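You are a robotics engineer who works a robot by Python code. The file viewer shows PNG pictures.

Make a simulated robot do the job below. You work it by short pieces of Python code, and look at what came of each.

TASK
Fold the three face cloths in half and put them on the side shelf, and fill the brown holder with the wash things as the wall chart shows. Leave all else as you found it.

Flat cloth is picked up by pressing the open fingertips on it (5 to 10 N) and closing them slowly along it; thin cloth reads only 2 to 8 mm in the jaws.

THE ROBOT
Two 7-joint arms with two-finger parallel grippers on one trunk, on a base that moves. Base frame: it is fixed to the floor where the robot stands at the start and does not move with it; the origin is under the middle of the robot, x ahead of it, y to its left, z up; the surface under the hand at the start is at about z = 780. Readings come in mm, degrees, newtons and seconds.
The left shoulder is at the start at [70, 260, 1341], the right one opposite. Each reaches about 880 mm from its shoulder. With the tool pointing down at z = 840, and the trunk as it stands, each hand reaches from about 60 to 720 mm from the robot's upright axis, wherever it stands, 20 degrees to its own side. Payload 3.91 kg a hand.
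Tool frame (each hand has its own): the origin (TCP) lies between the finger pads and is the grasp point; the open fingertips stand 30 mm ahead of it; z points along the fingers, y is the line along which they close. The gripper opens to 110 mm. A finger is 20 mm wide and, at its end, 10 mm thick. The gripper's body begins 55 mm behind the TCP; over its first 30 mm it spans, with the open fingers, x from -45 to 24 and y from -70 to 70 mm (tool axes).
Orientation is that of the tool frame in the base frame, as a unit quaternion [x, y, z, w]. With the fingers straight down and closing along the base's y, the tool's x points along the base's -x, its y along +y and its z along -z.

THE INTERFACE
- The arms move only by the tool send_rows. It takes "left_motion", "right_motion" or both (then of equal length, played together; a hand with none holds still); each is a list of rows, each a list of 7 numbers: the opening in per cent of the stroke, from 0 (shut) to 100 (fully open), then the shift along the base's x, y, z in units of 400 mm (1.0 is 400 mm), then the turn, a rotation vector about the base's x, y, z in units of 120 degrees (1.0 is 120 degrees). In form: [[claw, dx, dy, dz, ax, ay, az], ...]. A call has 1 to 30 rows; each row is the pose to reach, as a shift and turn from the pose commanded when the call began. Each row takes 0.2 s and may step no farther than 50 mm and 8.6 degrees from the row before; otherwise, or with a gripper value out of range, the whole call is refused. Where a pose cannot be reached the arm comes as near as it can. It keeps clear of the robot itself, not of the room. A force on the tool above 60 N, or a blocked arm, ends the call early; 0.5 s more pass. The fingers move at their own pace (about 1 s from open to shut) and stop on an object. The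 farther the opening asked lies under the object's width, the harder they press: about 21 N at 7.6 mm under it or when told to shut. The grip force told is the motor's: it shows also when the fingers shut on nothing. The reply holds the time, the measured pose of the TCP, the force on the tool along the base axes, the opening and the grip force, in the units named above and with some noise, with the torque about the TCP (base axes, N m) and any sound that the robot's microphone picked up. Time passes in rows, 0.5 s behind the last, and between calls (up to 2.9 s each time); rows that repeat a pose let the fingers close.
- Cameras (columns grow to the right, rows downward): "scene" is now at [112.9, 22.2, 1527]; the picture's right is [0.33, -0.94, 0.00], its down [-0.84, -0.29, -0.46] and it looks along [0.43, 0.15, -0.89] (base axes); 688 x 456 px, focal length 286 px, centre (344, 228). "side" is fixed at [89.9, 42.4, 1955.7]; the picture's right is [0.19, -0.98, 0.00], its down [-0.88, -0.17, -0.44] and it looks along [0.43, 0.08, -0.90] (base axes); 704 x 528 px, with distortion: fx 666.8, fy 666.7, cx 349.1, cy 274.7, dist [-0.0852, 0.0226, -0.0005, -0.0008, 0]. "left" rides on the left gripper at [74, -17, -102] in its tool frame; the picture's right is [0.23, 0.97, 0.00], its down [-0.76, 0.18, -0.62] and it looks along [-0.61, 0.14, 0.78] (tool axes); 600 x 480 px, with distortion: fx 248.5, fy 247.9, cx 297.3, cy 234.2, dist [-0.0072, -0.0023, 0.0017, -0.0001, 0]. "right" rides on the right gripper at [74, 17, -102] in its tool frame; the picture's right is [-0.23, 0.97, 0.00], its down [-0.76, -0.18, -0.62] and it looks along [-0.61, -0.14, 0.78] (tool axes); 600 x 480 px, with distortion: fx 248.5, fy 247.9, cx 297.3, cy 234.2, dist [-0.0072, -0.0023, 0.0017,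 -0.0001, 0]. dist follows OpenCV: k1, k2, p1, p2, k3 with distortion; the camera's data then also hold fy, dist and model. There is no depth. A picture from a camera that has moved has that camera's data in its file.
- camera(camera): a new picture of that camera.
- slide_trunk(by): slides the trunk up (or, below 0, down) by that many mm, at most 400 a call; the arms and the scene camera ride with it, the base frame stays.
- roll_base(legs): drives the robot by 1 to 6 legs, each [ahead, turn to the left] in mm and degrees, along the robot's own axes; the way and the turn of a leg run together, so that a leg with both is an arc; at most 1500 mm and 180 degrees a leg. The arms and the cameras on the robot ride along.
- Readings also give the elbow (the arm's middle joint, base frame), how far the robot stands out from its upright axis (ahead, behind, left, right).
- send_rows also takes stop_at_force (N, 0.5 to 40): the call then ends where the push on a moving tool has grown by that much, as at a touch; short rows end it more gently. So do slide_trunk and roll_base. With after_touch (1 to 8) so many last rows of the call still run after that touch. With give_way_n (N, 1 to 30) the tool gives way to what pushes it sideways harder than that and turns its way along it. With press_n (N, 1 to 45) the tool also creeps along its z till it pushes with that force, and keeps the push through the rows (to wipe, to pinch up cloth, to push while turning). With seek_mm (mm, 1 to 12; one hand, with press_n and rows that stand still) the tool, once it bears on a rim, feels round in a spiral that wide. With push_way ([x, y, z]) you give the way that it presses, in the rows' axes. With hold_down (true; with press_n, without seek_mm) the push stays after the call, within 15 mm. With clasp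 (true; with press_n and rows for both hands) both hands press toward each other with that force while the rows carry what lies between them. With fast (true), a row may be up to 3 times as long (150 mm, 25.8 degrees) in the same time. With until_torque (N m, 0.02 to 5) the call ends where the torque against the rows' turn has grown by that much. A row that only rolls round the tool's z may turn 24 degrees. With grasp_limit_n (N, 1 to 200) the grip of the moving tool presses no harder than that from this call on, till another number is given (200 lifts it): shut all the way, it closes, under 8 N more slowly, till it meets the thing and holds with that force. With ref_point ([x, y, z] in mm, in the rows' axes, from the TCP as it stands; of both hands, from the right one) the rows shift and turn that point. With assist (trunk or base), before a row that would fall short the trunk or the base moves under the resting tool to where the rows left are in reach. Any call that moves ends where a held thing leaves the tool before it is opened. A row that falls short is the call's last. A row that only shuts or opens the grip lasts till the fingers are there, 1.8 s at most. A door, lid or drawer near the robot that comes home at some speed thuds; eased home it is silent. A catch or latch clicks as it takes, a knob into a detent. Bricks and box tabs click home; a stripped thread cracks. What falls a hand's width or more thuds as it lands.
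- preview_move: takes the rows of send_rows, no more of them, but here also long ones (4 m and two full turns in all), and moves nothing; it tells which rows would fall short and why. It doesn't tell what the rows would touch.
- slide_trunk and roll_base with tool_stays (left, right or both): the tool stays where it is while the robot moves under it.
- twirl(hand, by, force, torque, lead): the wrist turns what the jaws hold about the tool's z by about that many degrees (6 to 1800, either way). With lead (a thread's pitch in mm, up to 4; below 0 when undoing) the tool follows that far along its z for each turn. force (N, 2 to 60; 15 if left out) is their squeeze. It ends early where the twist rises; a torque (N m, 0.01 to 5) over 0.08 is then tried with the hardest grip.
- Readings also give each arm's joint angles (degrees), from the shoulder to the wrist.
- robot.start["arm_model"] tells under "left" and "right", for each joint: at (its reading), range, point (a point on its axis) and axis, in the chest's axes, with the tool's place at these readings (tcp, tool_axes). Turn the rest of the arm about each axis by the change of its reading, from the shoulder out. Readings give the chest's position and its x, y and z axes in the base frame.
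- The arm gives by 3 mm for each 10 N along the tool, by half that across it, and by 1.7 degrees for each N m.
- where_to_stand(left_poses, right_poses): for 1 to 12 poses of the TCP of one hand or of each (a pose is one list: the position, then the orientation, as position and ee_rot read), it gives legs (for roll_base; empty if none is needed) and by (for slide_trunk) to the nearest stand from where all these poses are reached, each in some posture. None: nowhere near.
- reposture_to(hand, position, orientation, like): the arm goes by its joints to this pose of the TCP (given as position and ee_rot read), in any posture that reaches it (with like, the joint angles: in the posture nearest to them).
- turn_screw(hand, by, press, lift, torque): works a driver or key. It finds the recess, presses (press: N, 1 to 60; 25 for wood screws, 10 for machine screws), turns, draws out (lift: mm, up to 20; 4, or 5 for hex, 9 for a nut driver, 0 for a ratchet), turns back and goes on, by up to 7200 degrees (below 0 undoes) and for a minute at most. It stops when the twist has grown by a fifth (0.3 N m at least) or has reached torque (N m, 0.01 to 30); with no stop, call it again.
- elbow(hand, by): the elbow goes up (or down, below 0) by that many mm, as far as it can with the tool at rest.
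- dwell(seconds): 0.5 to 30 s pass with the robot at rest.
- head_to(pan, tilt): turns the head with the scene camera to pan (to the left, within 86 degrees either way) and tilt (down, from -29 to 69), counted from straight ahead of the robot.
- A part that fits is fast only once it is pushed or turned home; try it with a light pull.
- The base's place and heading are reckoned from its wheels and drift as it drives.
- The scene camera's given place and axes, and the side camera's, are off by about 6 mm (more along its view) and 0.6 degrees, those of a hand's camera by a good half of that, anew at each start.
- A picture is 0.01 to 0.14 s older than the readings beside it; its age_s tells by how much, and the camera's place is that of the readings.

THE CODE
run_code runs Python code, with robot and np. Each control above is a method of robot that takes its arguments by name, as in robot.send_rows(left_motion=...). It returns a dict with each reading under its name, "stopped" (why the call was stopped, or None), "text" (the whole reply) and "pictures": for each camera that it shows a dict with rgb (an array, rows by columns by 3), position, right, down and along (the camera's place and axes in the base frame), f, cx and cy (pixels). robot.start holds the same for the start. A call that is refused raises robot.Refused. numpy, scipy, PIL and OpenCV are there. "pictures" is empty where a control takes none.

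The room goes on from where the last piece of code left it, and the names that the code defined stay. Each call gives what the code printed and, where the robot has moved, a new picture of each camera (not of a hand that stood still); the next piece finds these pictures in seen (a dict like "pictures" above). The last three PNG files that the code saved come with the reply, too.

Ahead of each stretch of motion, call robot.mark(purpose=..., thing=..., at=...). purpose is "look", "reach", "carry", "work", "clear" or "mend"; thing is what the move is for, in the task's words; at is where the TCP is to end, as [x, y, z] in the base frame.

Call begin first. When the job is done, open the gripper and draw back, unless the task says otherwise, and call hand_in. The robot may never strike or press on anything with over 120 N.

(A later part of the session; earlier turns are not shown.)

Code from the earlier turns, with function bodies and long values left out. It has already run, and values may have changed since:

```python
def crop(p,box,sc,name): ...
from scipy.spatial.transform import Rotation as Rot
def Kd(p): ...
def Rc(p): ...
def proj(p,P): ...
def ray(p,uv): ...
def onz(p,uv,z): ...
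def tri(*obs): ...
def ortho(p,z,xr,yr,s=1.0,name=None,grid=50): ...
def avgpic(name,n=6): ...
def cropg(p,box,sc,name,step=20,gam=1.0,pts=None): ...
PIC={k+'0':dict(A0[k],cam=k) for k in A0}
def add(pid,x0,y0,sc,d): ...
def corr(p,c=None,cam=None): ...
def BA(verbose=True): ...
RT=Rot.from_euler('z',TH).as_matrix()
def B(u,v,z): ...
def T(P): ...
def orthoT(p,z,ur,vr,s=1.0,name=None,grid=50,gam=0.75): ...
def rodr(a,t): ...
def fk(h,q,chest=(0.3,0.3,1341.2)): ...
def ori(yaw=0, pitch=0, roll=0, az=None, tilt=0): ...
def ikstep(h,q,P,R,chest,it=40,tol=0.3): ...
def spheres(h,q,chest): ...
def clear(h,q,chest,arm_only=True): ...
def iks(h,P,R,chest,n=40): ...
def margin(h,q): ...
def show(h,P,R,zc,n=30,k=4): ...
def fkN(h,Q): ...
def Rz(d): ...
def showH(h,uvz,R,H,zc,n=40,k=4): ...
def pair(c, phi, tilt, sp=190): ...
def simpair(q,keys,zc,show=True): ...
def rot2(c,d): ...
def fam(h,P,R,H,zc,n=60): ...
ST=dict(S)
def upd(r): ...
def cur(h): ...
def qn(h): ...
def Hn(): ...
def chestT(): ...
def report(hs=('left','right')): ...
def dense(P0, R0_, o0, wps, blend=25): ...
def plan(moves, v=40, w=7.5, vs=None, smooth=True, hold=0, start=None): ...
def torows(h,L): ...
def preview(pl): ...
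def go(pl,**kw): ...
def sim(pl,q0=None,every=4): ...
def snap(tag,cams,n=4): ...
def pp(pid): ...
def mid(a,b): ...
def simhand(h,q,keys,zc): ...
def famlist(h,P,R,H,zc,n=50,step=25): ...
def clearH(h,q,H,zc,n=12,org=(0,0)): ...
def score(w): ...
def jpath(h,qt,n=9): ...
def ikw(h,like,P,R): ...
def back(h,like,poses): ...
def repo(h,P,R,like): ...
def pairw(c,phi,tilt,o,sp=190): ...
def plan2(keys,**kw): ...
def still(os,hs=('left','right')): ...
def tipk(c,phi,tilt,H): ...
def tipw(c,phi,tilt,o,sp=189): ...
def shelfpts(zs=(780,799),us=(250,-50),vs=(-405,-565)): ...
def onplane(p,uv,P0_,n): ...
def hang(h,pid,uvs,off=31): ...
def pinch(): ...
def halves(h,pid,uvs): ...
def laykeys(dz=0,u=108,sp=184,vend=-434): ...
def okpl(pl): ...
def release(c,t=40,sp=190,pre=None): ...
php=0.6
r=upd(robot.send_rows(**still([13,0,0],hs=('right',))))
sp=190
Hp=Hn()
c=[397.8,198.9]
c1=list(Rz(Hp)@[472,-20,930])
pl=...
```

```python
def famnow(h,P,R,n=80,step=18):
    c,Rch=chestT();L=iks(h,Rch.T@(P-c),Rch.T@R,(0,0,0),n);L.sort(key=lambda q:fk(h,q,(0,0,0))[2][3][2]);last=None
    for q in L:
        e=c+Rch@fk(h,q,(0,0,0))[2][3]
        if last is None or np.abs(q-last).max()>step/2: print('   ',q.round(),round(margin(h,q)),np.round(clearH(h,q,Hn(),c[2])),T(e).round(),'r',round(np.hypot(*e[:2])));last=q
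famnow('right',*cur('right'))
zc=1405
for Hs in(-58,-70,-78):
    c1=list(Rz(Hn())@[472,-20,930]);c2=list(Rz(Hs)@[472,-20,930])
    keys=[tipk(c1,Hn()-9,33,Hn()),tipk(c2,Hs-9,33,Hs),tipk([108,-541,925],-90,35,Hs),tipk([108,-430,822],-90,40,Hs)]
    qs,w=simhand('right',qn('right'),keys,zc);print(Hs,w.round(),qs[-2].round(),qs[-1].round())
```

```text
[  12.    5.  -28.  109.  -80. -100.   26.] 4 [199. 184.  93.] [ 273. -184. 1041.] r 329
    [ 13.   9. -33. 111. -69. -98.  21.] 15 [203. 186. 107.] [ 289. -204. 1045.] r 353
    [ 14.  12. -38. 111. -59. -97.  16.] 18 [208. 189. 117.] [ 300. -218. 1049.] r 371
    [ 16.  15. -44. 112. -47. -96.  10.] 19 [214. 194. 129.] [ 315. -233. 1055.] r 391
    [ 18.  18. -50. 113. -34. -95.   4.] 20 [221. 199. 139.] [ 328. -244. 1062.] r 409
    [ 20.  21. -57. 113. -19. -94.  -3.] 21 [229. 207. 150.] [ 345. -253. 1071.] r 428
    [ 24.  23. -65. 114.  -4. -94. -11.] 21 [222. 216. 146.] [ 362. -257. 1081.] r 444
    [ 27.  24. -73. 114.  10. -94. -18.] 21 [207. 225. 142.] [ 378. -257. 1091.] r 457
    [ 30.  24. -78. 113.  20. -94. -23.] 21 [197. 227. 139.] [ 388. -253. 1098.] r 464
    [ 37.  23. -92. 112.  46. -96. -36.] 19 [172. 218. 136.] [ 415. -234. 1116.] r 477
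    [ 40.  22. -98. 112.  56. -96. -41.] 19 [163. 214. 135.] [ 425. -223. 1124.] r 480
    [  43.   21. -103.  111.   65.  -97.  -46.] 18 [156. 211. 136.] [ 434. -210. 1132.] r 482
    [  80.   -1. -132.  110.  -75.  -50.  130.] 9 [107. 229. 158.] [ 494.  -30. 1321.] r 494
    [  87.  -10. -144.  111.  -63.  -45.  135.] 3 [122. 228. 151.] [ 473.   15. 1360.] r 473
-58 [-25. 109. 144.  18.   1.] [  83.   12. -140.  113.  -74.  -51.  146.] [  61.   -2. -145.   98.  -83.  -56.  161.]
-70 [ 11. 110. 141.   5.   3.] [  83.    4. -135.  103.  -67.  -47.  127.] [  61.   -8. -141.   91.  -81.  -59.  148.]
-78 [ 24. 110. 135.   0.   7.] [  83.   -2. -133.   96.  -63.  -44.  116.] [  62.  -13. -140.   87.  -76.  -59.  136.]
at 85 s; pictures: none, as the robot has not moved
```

```python
def swivel(h,q,P,R,zc,H,dirn=-1,n=120,stop_z=None):
    # follow the self-motion ignoring limits; returns list of q
    out=[];q=np.array(q,float);prev=None
    for i in range(n):
        p,Rr,pts,axs=fk(h,q,(0,0,zc));J=np.r_[np.cross(axs,p-pts).T,200*axs.T];nv=np.linalg.svd(J)[2][-1]
        if prev is None:
            dz=(np.cross(axs[:3],pts[3]-pts[:3]).T@nv[:3])[2]
            if dz*dirn<0: nv=-nv
        elif nv@prev<0: nv=-nv
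        prev=nv;q=q+nv*4
        for _ in range(2):
            p,Rr,pts,axs=fk(h,q,(0,0,zc));J=np.r_[np.cross(axs,p-pts).T,200*axs.T]
            q=q+np.degrees(np.linalg.pinv(J)@np.r_[P-p,200*Rot.from_matrix(R@Rr.T).as_rotvec()])
        out.append(q.copy())
        if stop_z and pts[3][2]<stop_z: break
    return np.array(out)
H=Hn();M=Rz(-H)@RT.T
for x,y,z,ph,tl in ((472,-20,930,-9,33),(472,-20,900,-9,33),(472,-20,930,10,33),(472,-20,930,10,45),(472,40,915,10,40),(480,60,915,20,40),(472,-20,915,20,45),(500,90,915,15,40)):
    c1=list(Rz(H)@[x,y,z]);k=tipk(c1,H+ph,tl,H)
    k0_=tipk(list(Rz(H)@[472,-20,930]),H-9,33,H)
    qs,w=simhand('right',qn('right'),[k0_,k],1405);qsl,wl=simhand('left',qn('left'),[k0_,k],1405)
    P,R=pair(k[:3],k[3],k[4])['right'];Qs=swivel('right',qs[-1],M@P,M@R,1405,H,stop_z=1075)
    print((x,y,z,ph,tl),np.round(c1),'minJ5',Qs[:,4].min().round(),'end',Qs[-1].round(),'| left',wl.round(),qsl[-1].round())
```

```text
(472, -20, 930, -9, 33) [439. 174. 930.] minJ5 -209.0 end [  27.    1.  -68.  101. -209.  -76.  195.] | left [291. 202. 131.   0.  32.] [ 20.  16. -46. 108. -45. -83.  -5.]
(472, -20, 900, -9, 33) [439. 174. 900.] minJ5 -222.0 end [  29.    5.  -82.   94. -222.  -84.  222.] | left [291. 200. 143.   0.  35.] [ 28.  21. -62. 104. -35. -77.   1.]
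(472, -20, 930, 10, 33) [439. 174. 930.] minJ5 -71.0 end [ 20.  19. -40. 110. -62. -79.   7.] | left [298. 201. 122.   1.  17.] [ 21.  14. -56. 110. -35. -98.  10.]
(472, -20, 930, 10, 45) [439. 174. 930.] minJ5 -37.0 end [ 18.  26. -70. 113.  41. -68. -67.] | left [306. 209. 149.   0.  16.] [ 41.  18. -91. 110. -22. -99.  31.]
(472, 40, 915, 10, 40) [415. 229. 915.] minJ5 -53.0 end [ 25.  19. -77. 106.  36. -75. -57.] | left [311. 203. 154.   0.  23.] [ 36.  28. -82. 113. -26. -92.  26.]
(480, 60, 915, 20, 40) [414. 250. 915.] minJ5 -29.0 end [ 24.  18. -63. 102.  -3. -69. -39.] | left [305. 204. 148.   1.  16.] [ 30.  26. -75. 113. -27. -99.  30.]
(472, -20, 915, 20, 45) [439. 174. 915.] minJ5 4.0 end [ 15.  28. -55. 109.   4. -59. -50.] | left [302. 194. 137.   0.   9.] [  37.   14.  -89.  105.  -22. -106.   36.]
(500, 90, 915, 15, 40) [420. 286. 915.] minJ5 -41.0 end [ 26.  12. -68.  97.  12. -72. -45.] | left [306. 203. 154.   0.  26.] [ 34.  32. -76. 113. -25. -89.  25.]
at 85 s; pictures: none, as the robot has not moved
```

```python
c1=list(Rz(H)@[466,-20,930]);k=tipk(c1,H+8,37,H)
qs,w=simhand('right',qn('right'),[k0_,k],1405);P,R=pair(k[:3],k[3],k[4])['right'];Qs=swivel('right',qs[-1],M@P,M@R,1405,H,stop_z=1085)
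print(Qs[::4].round(),min(clearH('right',q,H,1405)[0] for q in Qs))
pl=plan2([tipw(c1,H+8,37,0,190)],v=15,w=4);sim(pl)
robot.mark(purpose='mend',thing='pink face cloth',at=list(pl['right'][-1][0]))
if okpl(pl):
    go(pl);report()
    r=upd(robot.elbow(hand='right',by=float(1085-ST['right_elbow'][2])));print(r['text'][:300]);report()
```

```text
[[  83.    6. -138.  113.  -48.  -60.   94.]
 [  78.   12. -128.  113.  -53.  -63.   86.]
 [  72.   18. -118.  112.  -57.  -65.   79.]
 [  65.   22. -108.  112.  -60.  -68.   70.]
 [  58.   25.  -97.  112.  -61.  -70.   61.]
 [  50.   27.  -87.  112.  -61.  -73.   52.]
 [  44.   28.  -78.  112.  -58.  -75.   41.]
 [  38.   28.  -71.  113.  -52.  -76.   29.]
 [  33.   28.  -66.  113.  -45.  -77.   17.]
 [  29.   28.  -63.  114.  -35.  -78.    5.]
 [  26.   28.  -62.  114.  -25.  -79.   -6.]
 [  23.   28.  -61.  114.  -14.  -79.  -18.]
 [  21.   27.  -61.  114.   -3.  -79.  -29.]] 78.05207633021632
sim left 6 rows; end [ 28.  18. -68. 111. -32. -96.  17.] min wall,tab,body,err,marg [293. 207. 136.   0.  19.] elbT [  88.  421. 1085.]
sim right 6 rows; end [  85.    4. -141.  113.  -47.  -60.   97.] min wall,tab,body,err,marg [ 84. 224. 158.   0.   6.] elbT [ 515.  -63. 1347.]
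{"left joints allow a turn about the tool's z of": [210.0, -210.0], "right joints allow a turn about the tool's z of": [300.0, -270.0]}
stopped None base [-0.2, -0.5, 46.8] chest [0.2, 0.3, 1405.4] out [510.0, 280.0, 420.0, 370.0]
left T [368.7 242.6 954.3] z [ 0.509  0.32  -0.799] x [-0.532  0.847  0.001] open 4.3 gf 20.6 F [-0.2 -0.4  0.3] 
    q [ 27.  18. -67. 111. -32. -97.  17.] elbT [  88.  420. 1083.]
right T [468.8  81.2 954.1] z [ 0.513  0.32  -0.797] x [ 0.528 -0.849 -0.002] open 4.3 gf 20.4 F [-0.5  0.6 -0.3] 
    q [  81.    9. -134.  113.  -50.  -62.   92.] elbT [ 522.  -92. 1326.]
clock: 89.6
left_position: [246.0, 366.6, 954.1]
left_ee_rot: [0.286, 0.904, 0.302, 0.095]
left_wrist_force: [-0.2, -0.4, 0.3]
left_wrist_torque: [0.01, 0.04, -0.04]
left_opening: 4.3
left_gripper_force: 21.0
left_joint angles: [28.3, 18.2, -69.0, 110.9, -28.9, -96.4, 15.4]
left_elbow: [-82.0, 425.0
stopped None base [-0.2, -0.5, 46.8] chest [0.5, 0.3, 1405.7] out [490.0, 280.0, 420.0, 490.0]
left T [368.8 242.6 954.1] z [ 0.509  0.32  -0.799] x [-0.532  0.847  0.001] open 4.3 gf 21.0 F [-0.3 -0.3  0.3] 
    q [ 28.  18. -69. 111. -29. -96.  15.] elbT [  89.  424. 1086.]
right T [468.8  80.7 953.9] z [ 0.51   0.323 -0.797] x [ 0.533 -0.846 -0.002] open 4.3 gf 20.6 F [-0.4  0.3 -0.4] 
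    q [ 25.  29. -63. 114. -19. -78. -12.] elbT [ 379. -288. 1099.]
at 90 s; pictures: scene, right, left, side
```

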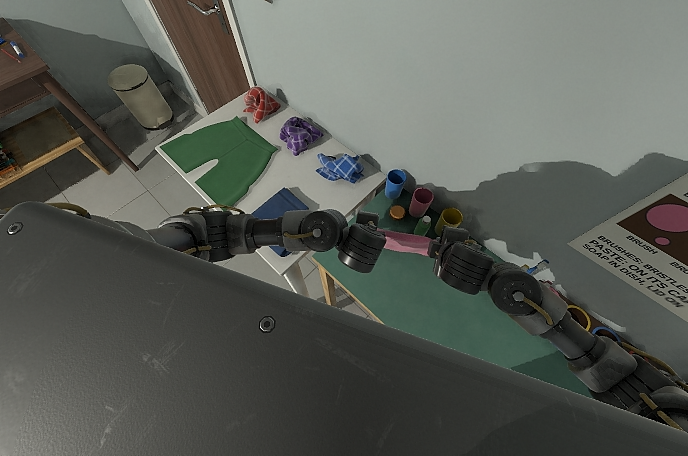

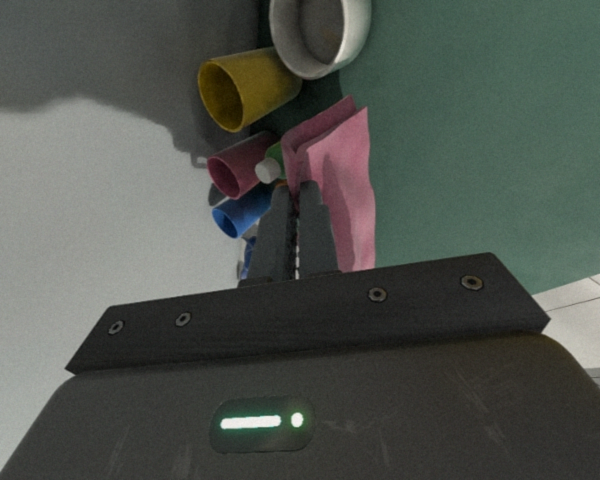

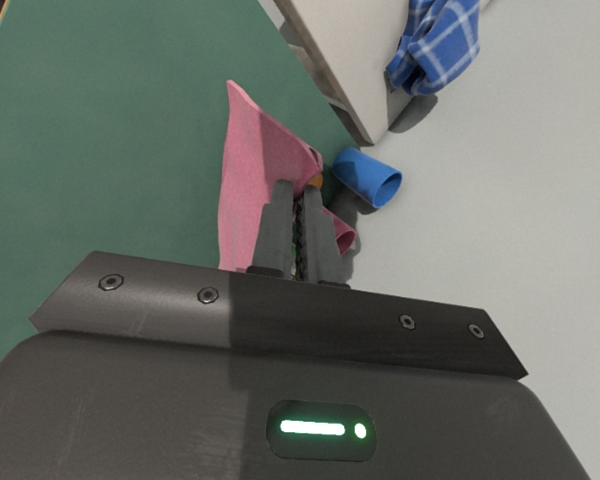

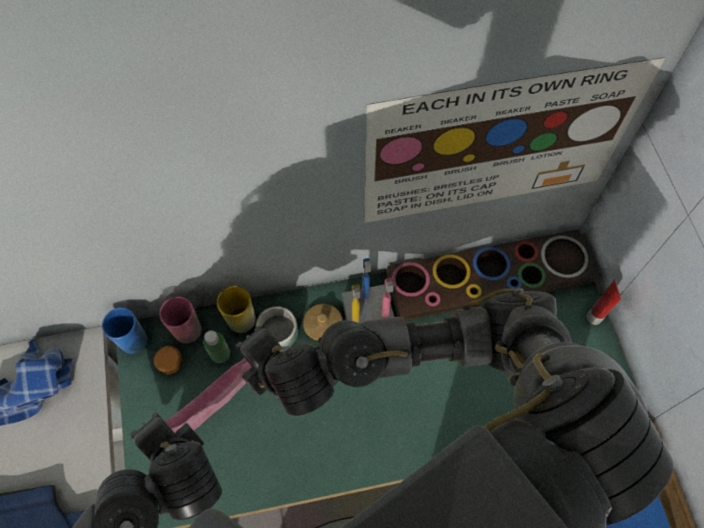

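```python
c1=list(Rz(H)@[482,-25,930])
pl=plan2([tipw(c1,H-14,35,0,190)],v=15,w=5);sim(pl)
robot.mark(purpose='carry',thing='pink face cloth',at=list(B(13,-410,845)))
if okpl(pl): go(pl);report()
def sweep(H1):
    for h in('left','right'): print(h,'sweep wall',round(min(clearH(h,qn(h),x,chestT()[0][2],n=16)[0] for x in np.linspace(Hn(),H1,40))))
sweep(-66)
for Hs in(-62,-68):
    c2=list(Rz(Hs)@[482,-25,930]);keys=[tipk(c2,Hs-14,35,Hs),tipk([108,-541,925],-90,35,Hs),tipk([108,-430,822],-90,40,Hs)]
    for h in('left','right'):
        qs,w=simhand(h,qn(h),keys,zc);print(Hs,h,w.round(),qs[-2].round(),qs[-1].round())
```

```text
sim left 6 rows; end [ 26.  19. -53. 106. -41. -76.  -5.] min wall,tab,body,err,marg [278. 221. 144.   0.  21.] elbT [  80.  431. 1086.]
sim right 6 rows; end [ 27.  23. -70. 113. -10. -97.   3.] min wall,tab,body,err,marg [201. 224. 149.   0.  18.] elbT [ 380. -250. 1092.]
{"left joints allow a turn about the tool's z of": [260.0, -220.0], "right joints allow a turn about the tool's z of": [200.0, -200.0]}
stopped None base [-0.2, -0.5, 46.8] chest [0.4, 0.1, 1405.7] out [520.0, 280.0, 440.0, 450.0]
left T [416.1 264.  954.6] z [ 0.568  0.093 -0.818] x [-0.172  0.985 -0.008] open 4.3 gf 20.7 F [-0.2 -0.3  0.3] 
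    q [ 26.  20. -53. 106. -42. -75.  -4.] elbT [  79.  433. 1087.]
right T [449.8  76.9 954.9] z [ 0.567  0.099 -0.818] x [ 0.172 -0.985  0.001] open 4.3 gf 20.4 F [-0.4  0.7 -0.3] 
    q [ 28.  23. -70. 113. -10. -97.   3.] elbT [ 380. -250. 1092.]
left sweep wall 135
right sweep wall 49
-62 left [ 89. 110. 120.   0.  26.] [ 41.   3. -64.  79. -35. -60. -14.] [ 37.  15. -95.  87.   4. -54. -22.]
-62 right [ 64. 110. 131.   0.  19.] [ 20.  32. -55. 114.  -3. -94.  -3.] [  39.   27. -107.  104.   -7.  -95.   46.]
-68 left [ 89. 110. 132.   0.  32.] [ 39.   9. -60.  85. -37. -64. -11.] [ 36.  20. -96.  91.   9. -57. -21.]
-68 right [ 87. 110. 136.   0.  20.] [ 24.  27. -57. 109.  -6. -92.  -5.] [  41.   22. -109.  101.   -3.  -92.   38.]
at 91 s; pictures: scene, right, left, side
```

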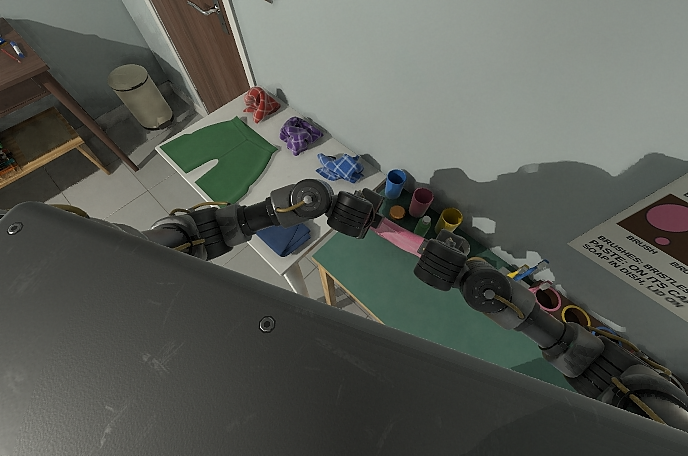

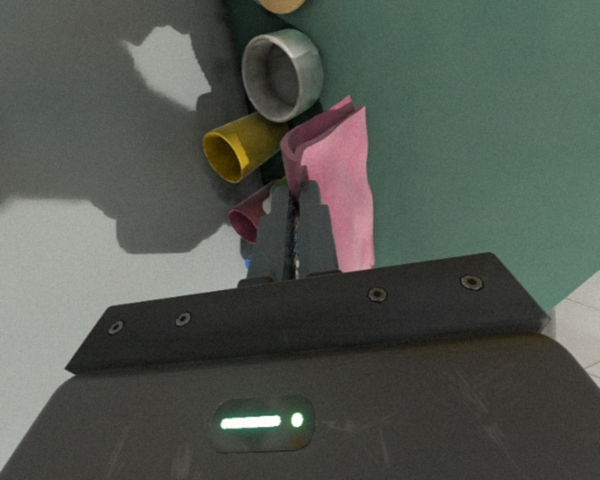

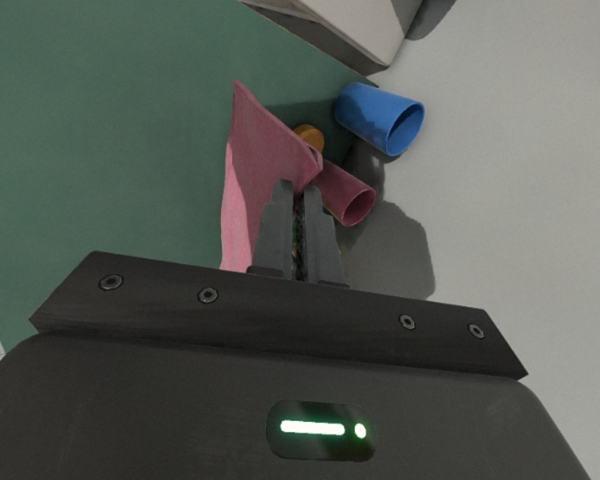

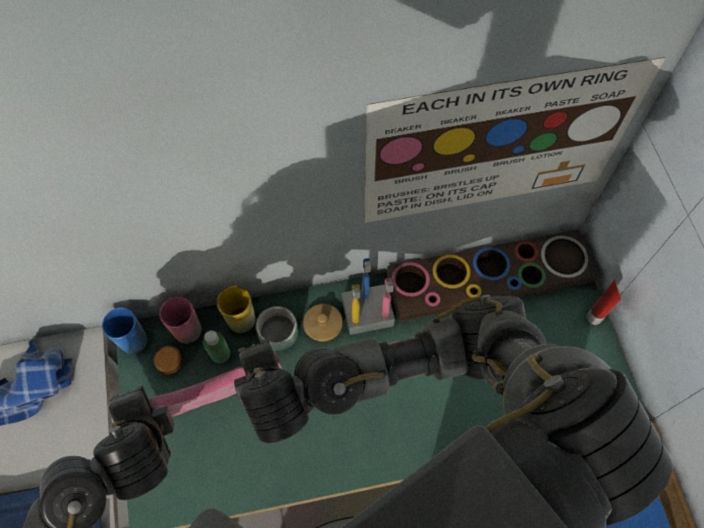

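```python
r=upd(robot.roll_base(legs=[[0,-90.5]]));report()
snap('8',['scene','right','left'])
orthoT(corr(PIC['scene8']),799,(-150,450),(-650,-200),2,'a.png');
cropg(PIC['scene8'],(180,135,380,280),6,'b.png',gam=0.6,pts=pp('scene8'),step=10);
```

```text
stopped None base [1.4, 0.1, -42.2] chest [0.5, -0.0, 1405.7] out [520.0, 280.0, 440.0, 450.0]
left T [ 271.1 -411.8  955. ] z [ 0.103 -0.566 -0.818] x [ 0.982  0.19  -0.008] open 4.5 gf 20.9 F [-0.4  0.4  0.2] 
    q [ 26.  19. -53. 106. -42. -75.  -4.] elbT [ 434.  -73. 1087.]
right T [  85.2 -448.4  954.5] z [ 0.104 -0.566 -0.818] x [-0.983 -0.182  0.001] open 4.3 gf 21.0 F [ 0.3  0.2 -0.3] 
    q [ 28.  23. -70. 113. -10. -97.   3.] elbT [-242. -384. 1092.]
at 97 s; pictures: scene, right, left, side, a.png, b.png
```

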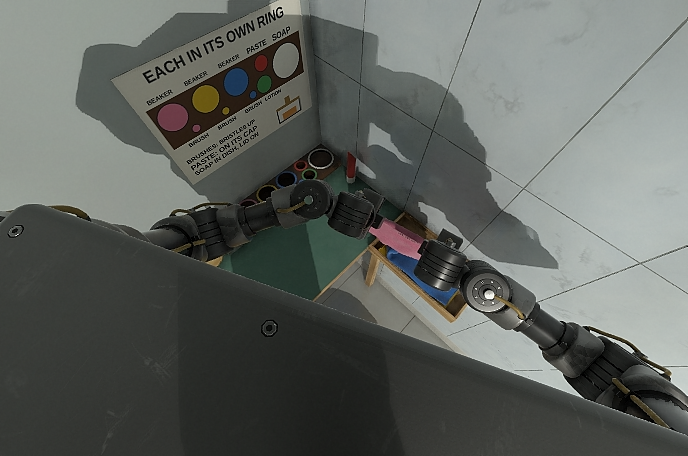

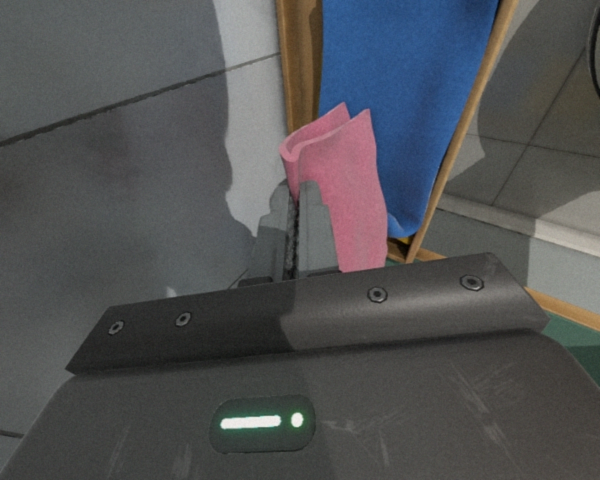

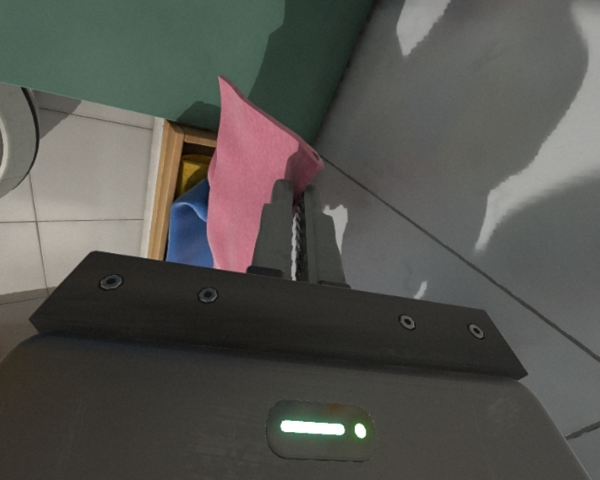

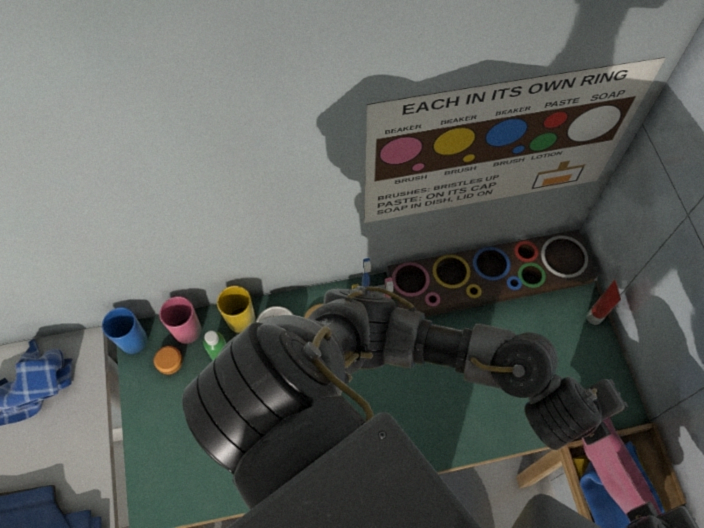

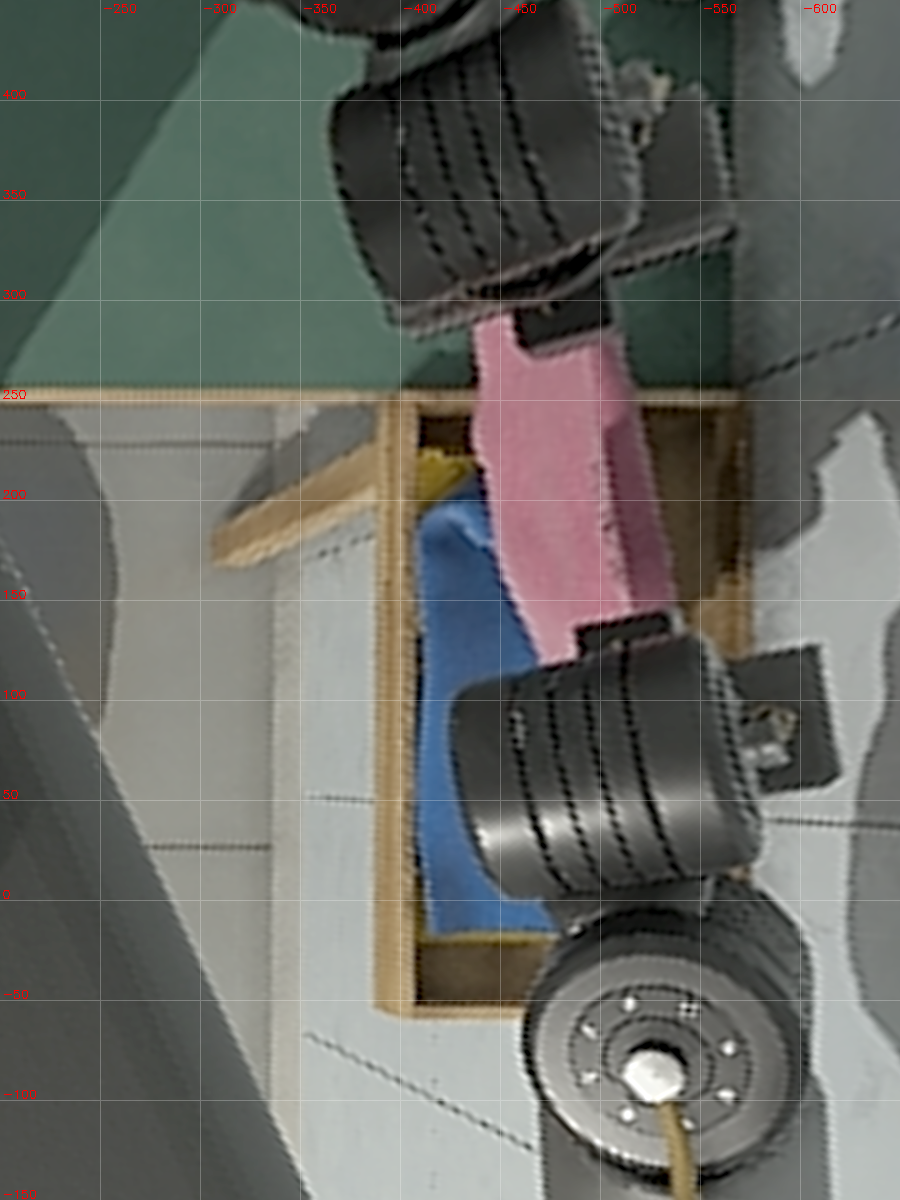

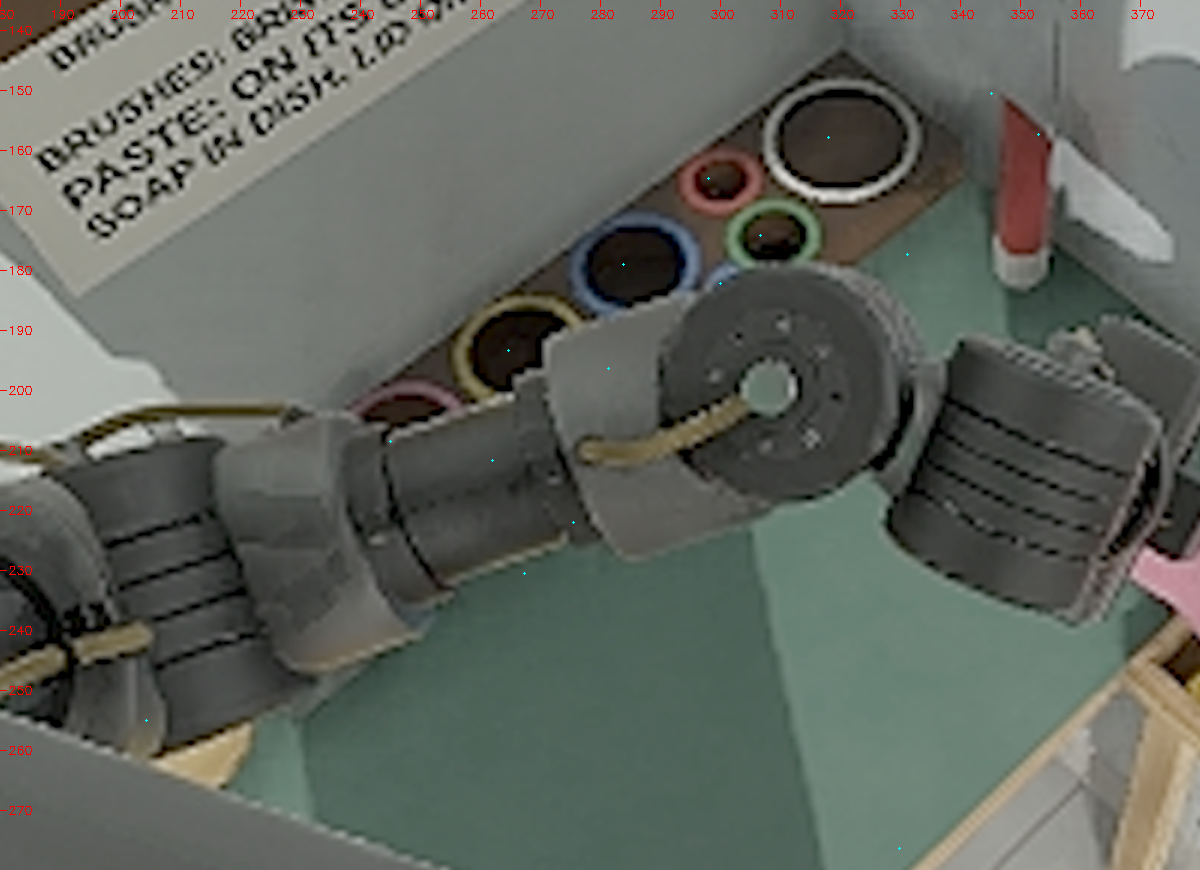

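```python
snap('8',['side'])
cropg(PIC['left8'],(130,50,350,290),5,'a.png',gam=0.6);
cropg(PIC['right8'],(260,0,520,290),4,'b.png',gam=0.6);
cropg(PIC['side8'],(540,400,704,528),7,'c.png',gam=0.6);
hang('left','left8',[(219,76),(210,165),(208,230),(215,266)])
hang('right','right8',[(369,109),(345,102)])
```

```text
left (219, 76) ahead 11 dz -148
left (210, 165) ahead -58 dz 18
left (208, 230) ahead -70 dz 51
left (215, 266) ahead -73 dz 63
right (369, 109) ahead -20 dz -60
right (345, 102) ahead 7 dz -81
at 97 s; pictures: a.png, b.png, c.png
```

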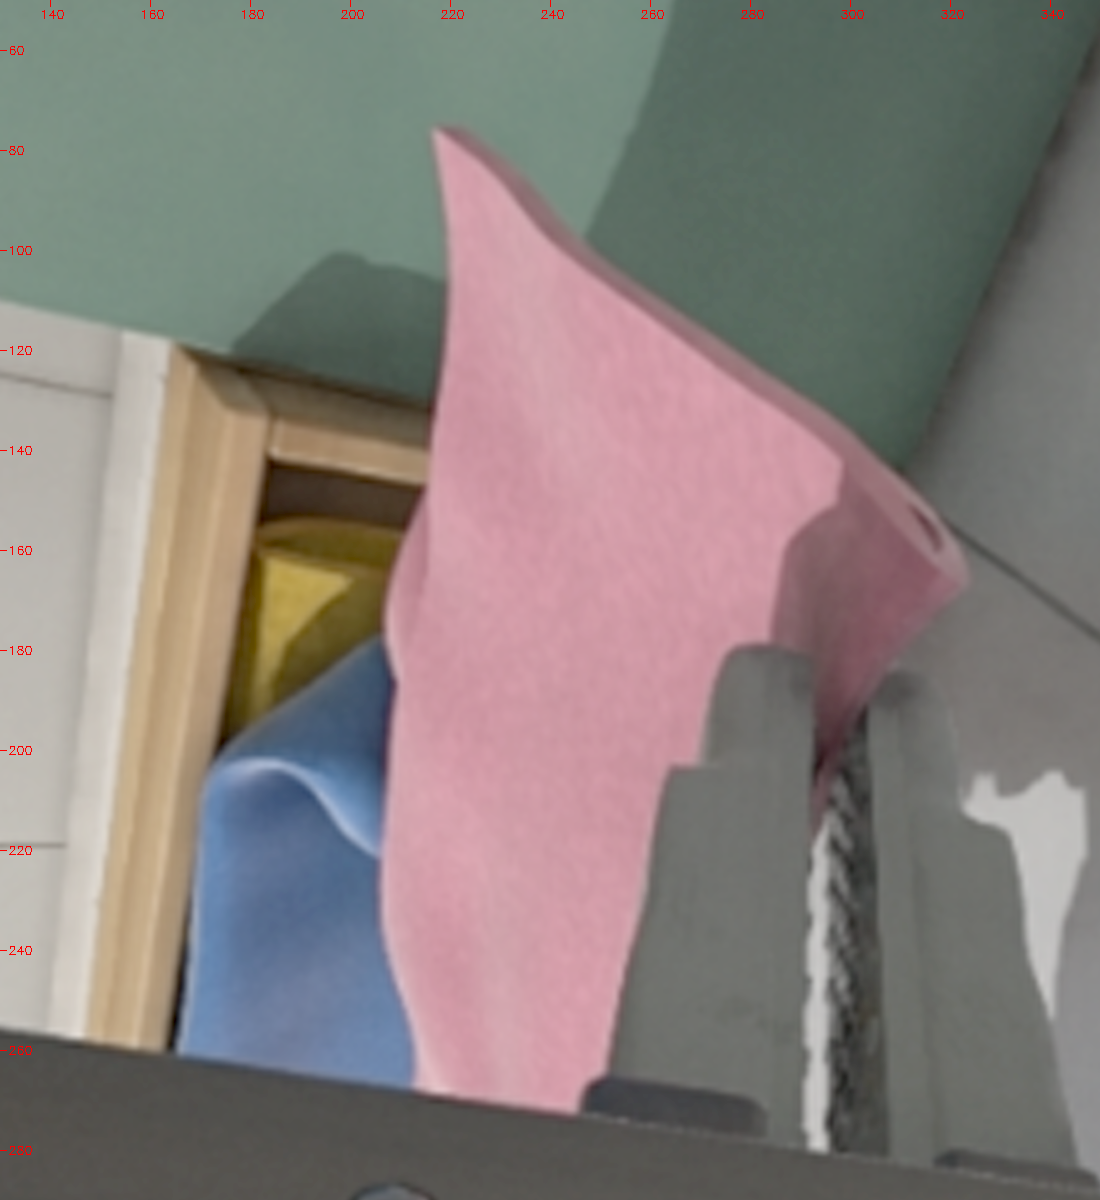

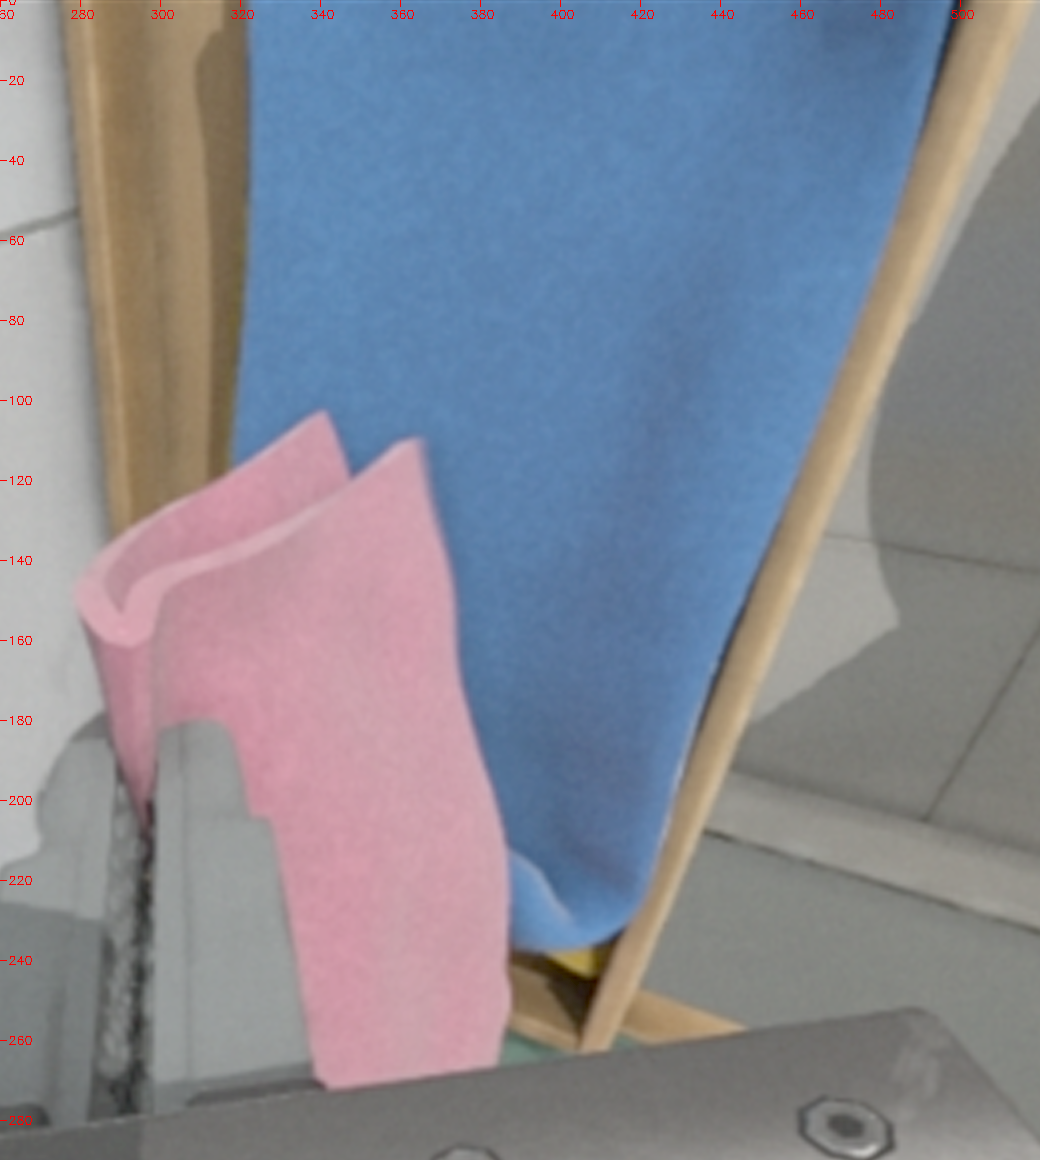

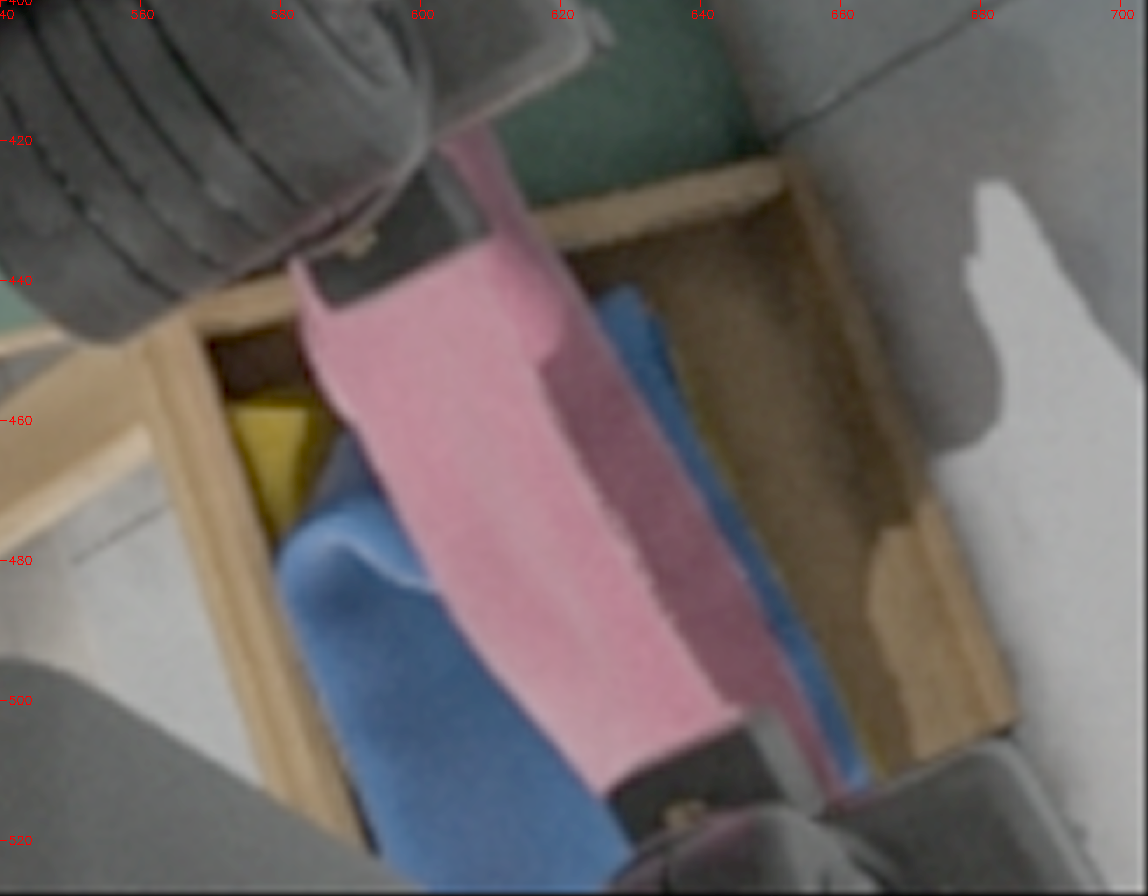

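```python
def curpair():
    (Pl,Rl),(Pr,Rr)=cur('left'),cur('right');tl=T(Pl+30*Rl[:,2]);tr=T(Pr+30*Rr[:,2]);d=tl-tr
    return (tl+tr)/2,np.degrees(np.arctan2(d[1],d[0]))-90,np.linalg.norm(d)
cc,ph,s_=curpair();print(cc,ph,s_)
c1=list(Rz(8)@cc);c1[2]=cc[2]
pl=plan2([tipw(c1,ph+4,35,0,190)],v=10,w=5);sim(pl)
robot.mark(purpose='mend',thing='blue face cloth',at=list(pl['right'][-1][0]))
if okpl(pl): go(pl);report()
snap('t',['left','right','side'])
cropg(PIC['leftt'],(130,50,350,290),4,'a.png',gam=0.6);
cropg(PIC['rightt'],(260,0,520,290),4,'b.png',gam=0.6);
cropg(PIC['sidet'],(540,400,704,528),7,'c.png',gam=0.6);
```

```text
[ 181.3 -447.1  930.2] -78.88671993918014 189.39814363802026
sim left 8 rows; end [ 21.  26. -46. 112. -46. -75.  -2.] min wall,tab,body,err,marg [126. 221. 150.   0.  32.] elbT [ 458.  -26. 1087.]
sim right 8 rows; end [ 30.  15. -73. 107. -11. -97.   3.] min wall,tab,body,err,marg [116. 222. 133.   0.  18.] elbT [-187. -380. 1088.]
{"left joints allow a turn about the tool's z of": [250.0, -230.0], "right joints allow a turn about the tool's z of": [220.0, -210.0]}
stopped None base [1.4, 0.1, -42.2] chest [0.2, -0.4, 1405.7] out [510.0, 280.0, 480.0, 390.0]
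left T [ 329.1 -376.1  954.6] z [ 0.15  -0.55  -0.822] x [0.966 0.259 0.003] open 4.5 gf 20.6 F [-0.6  0.2  0.2] 
    q [ 21.  25. -45. 112. -47. -75.  -2.] elbT [ 456.  -25. 1085.]
right T [ 145.6 -425.6  954.4] z [ 0.145 -0.553 -0.82 ] x [-0.967 -0.256  0.002] open 4.3 gf 20.1 F [ 0.3  0.3 -0.2] 
    q [ 30.  15. -73. 107. -11. -97.   3.] elbT [-186. -380. 1088.]
at 100 s; pictures: scene, right, left, side, a.png, b.png, c.png
```

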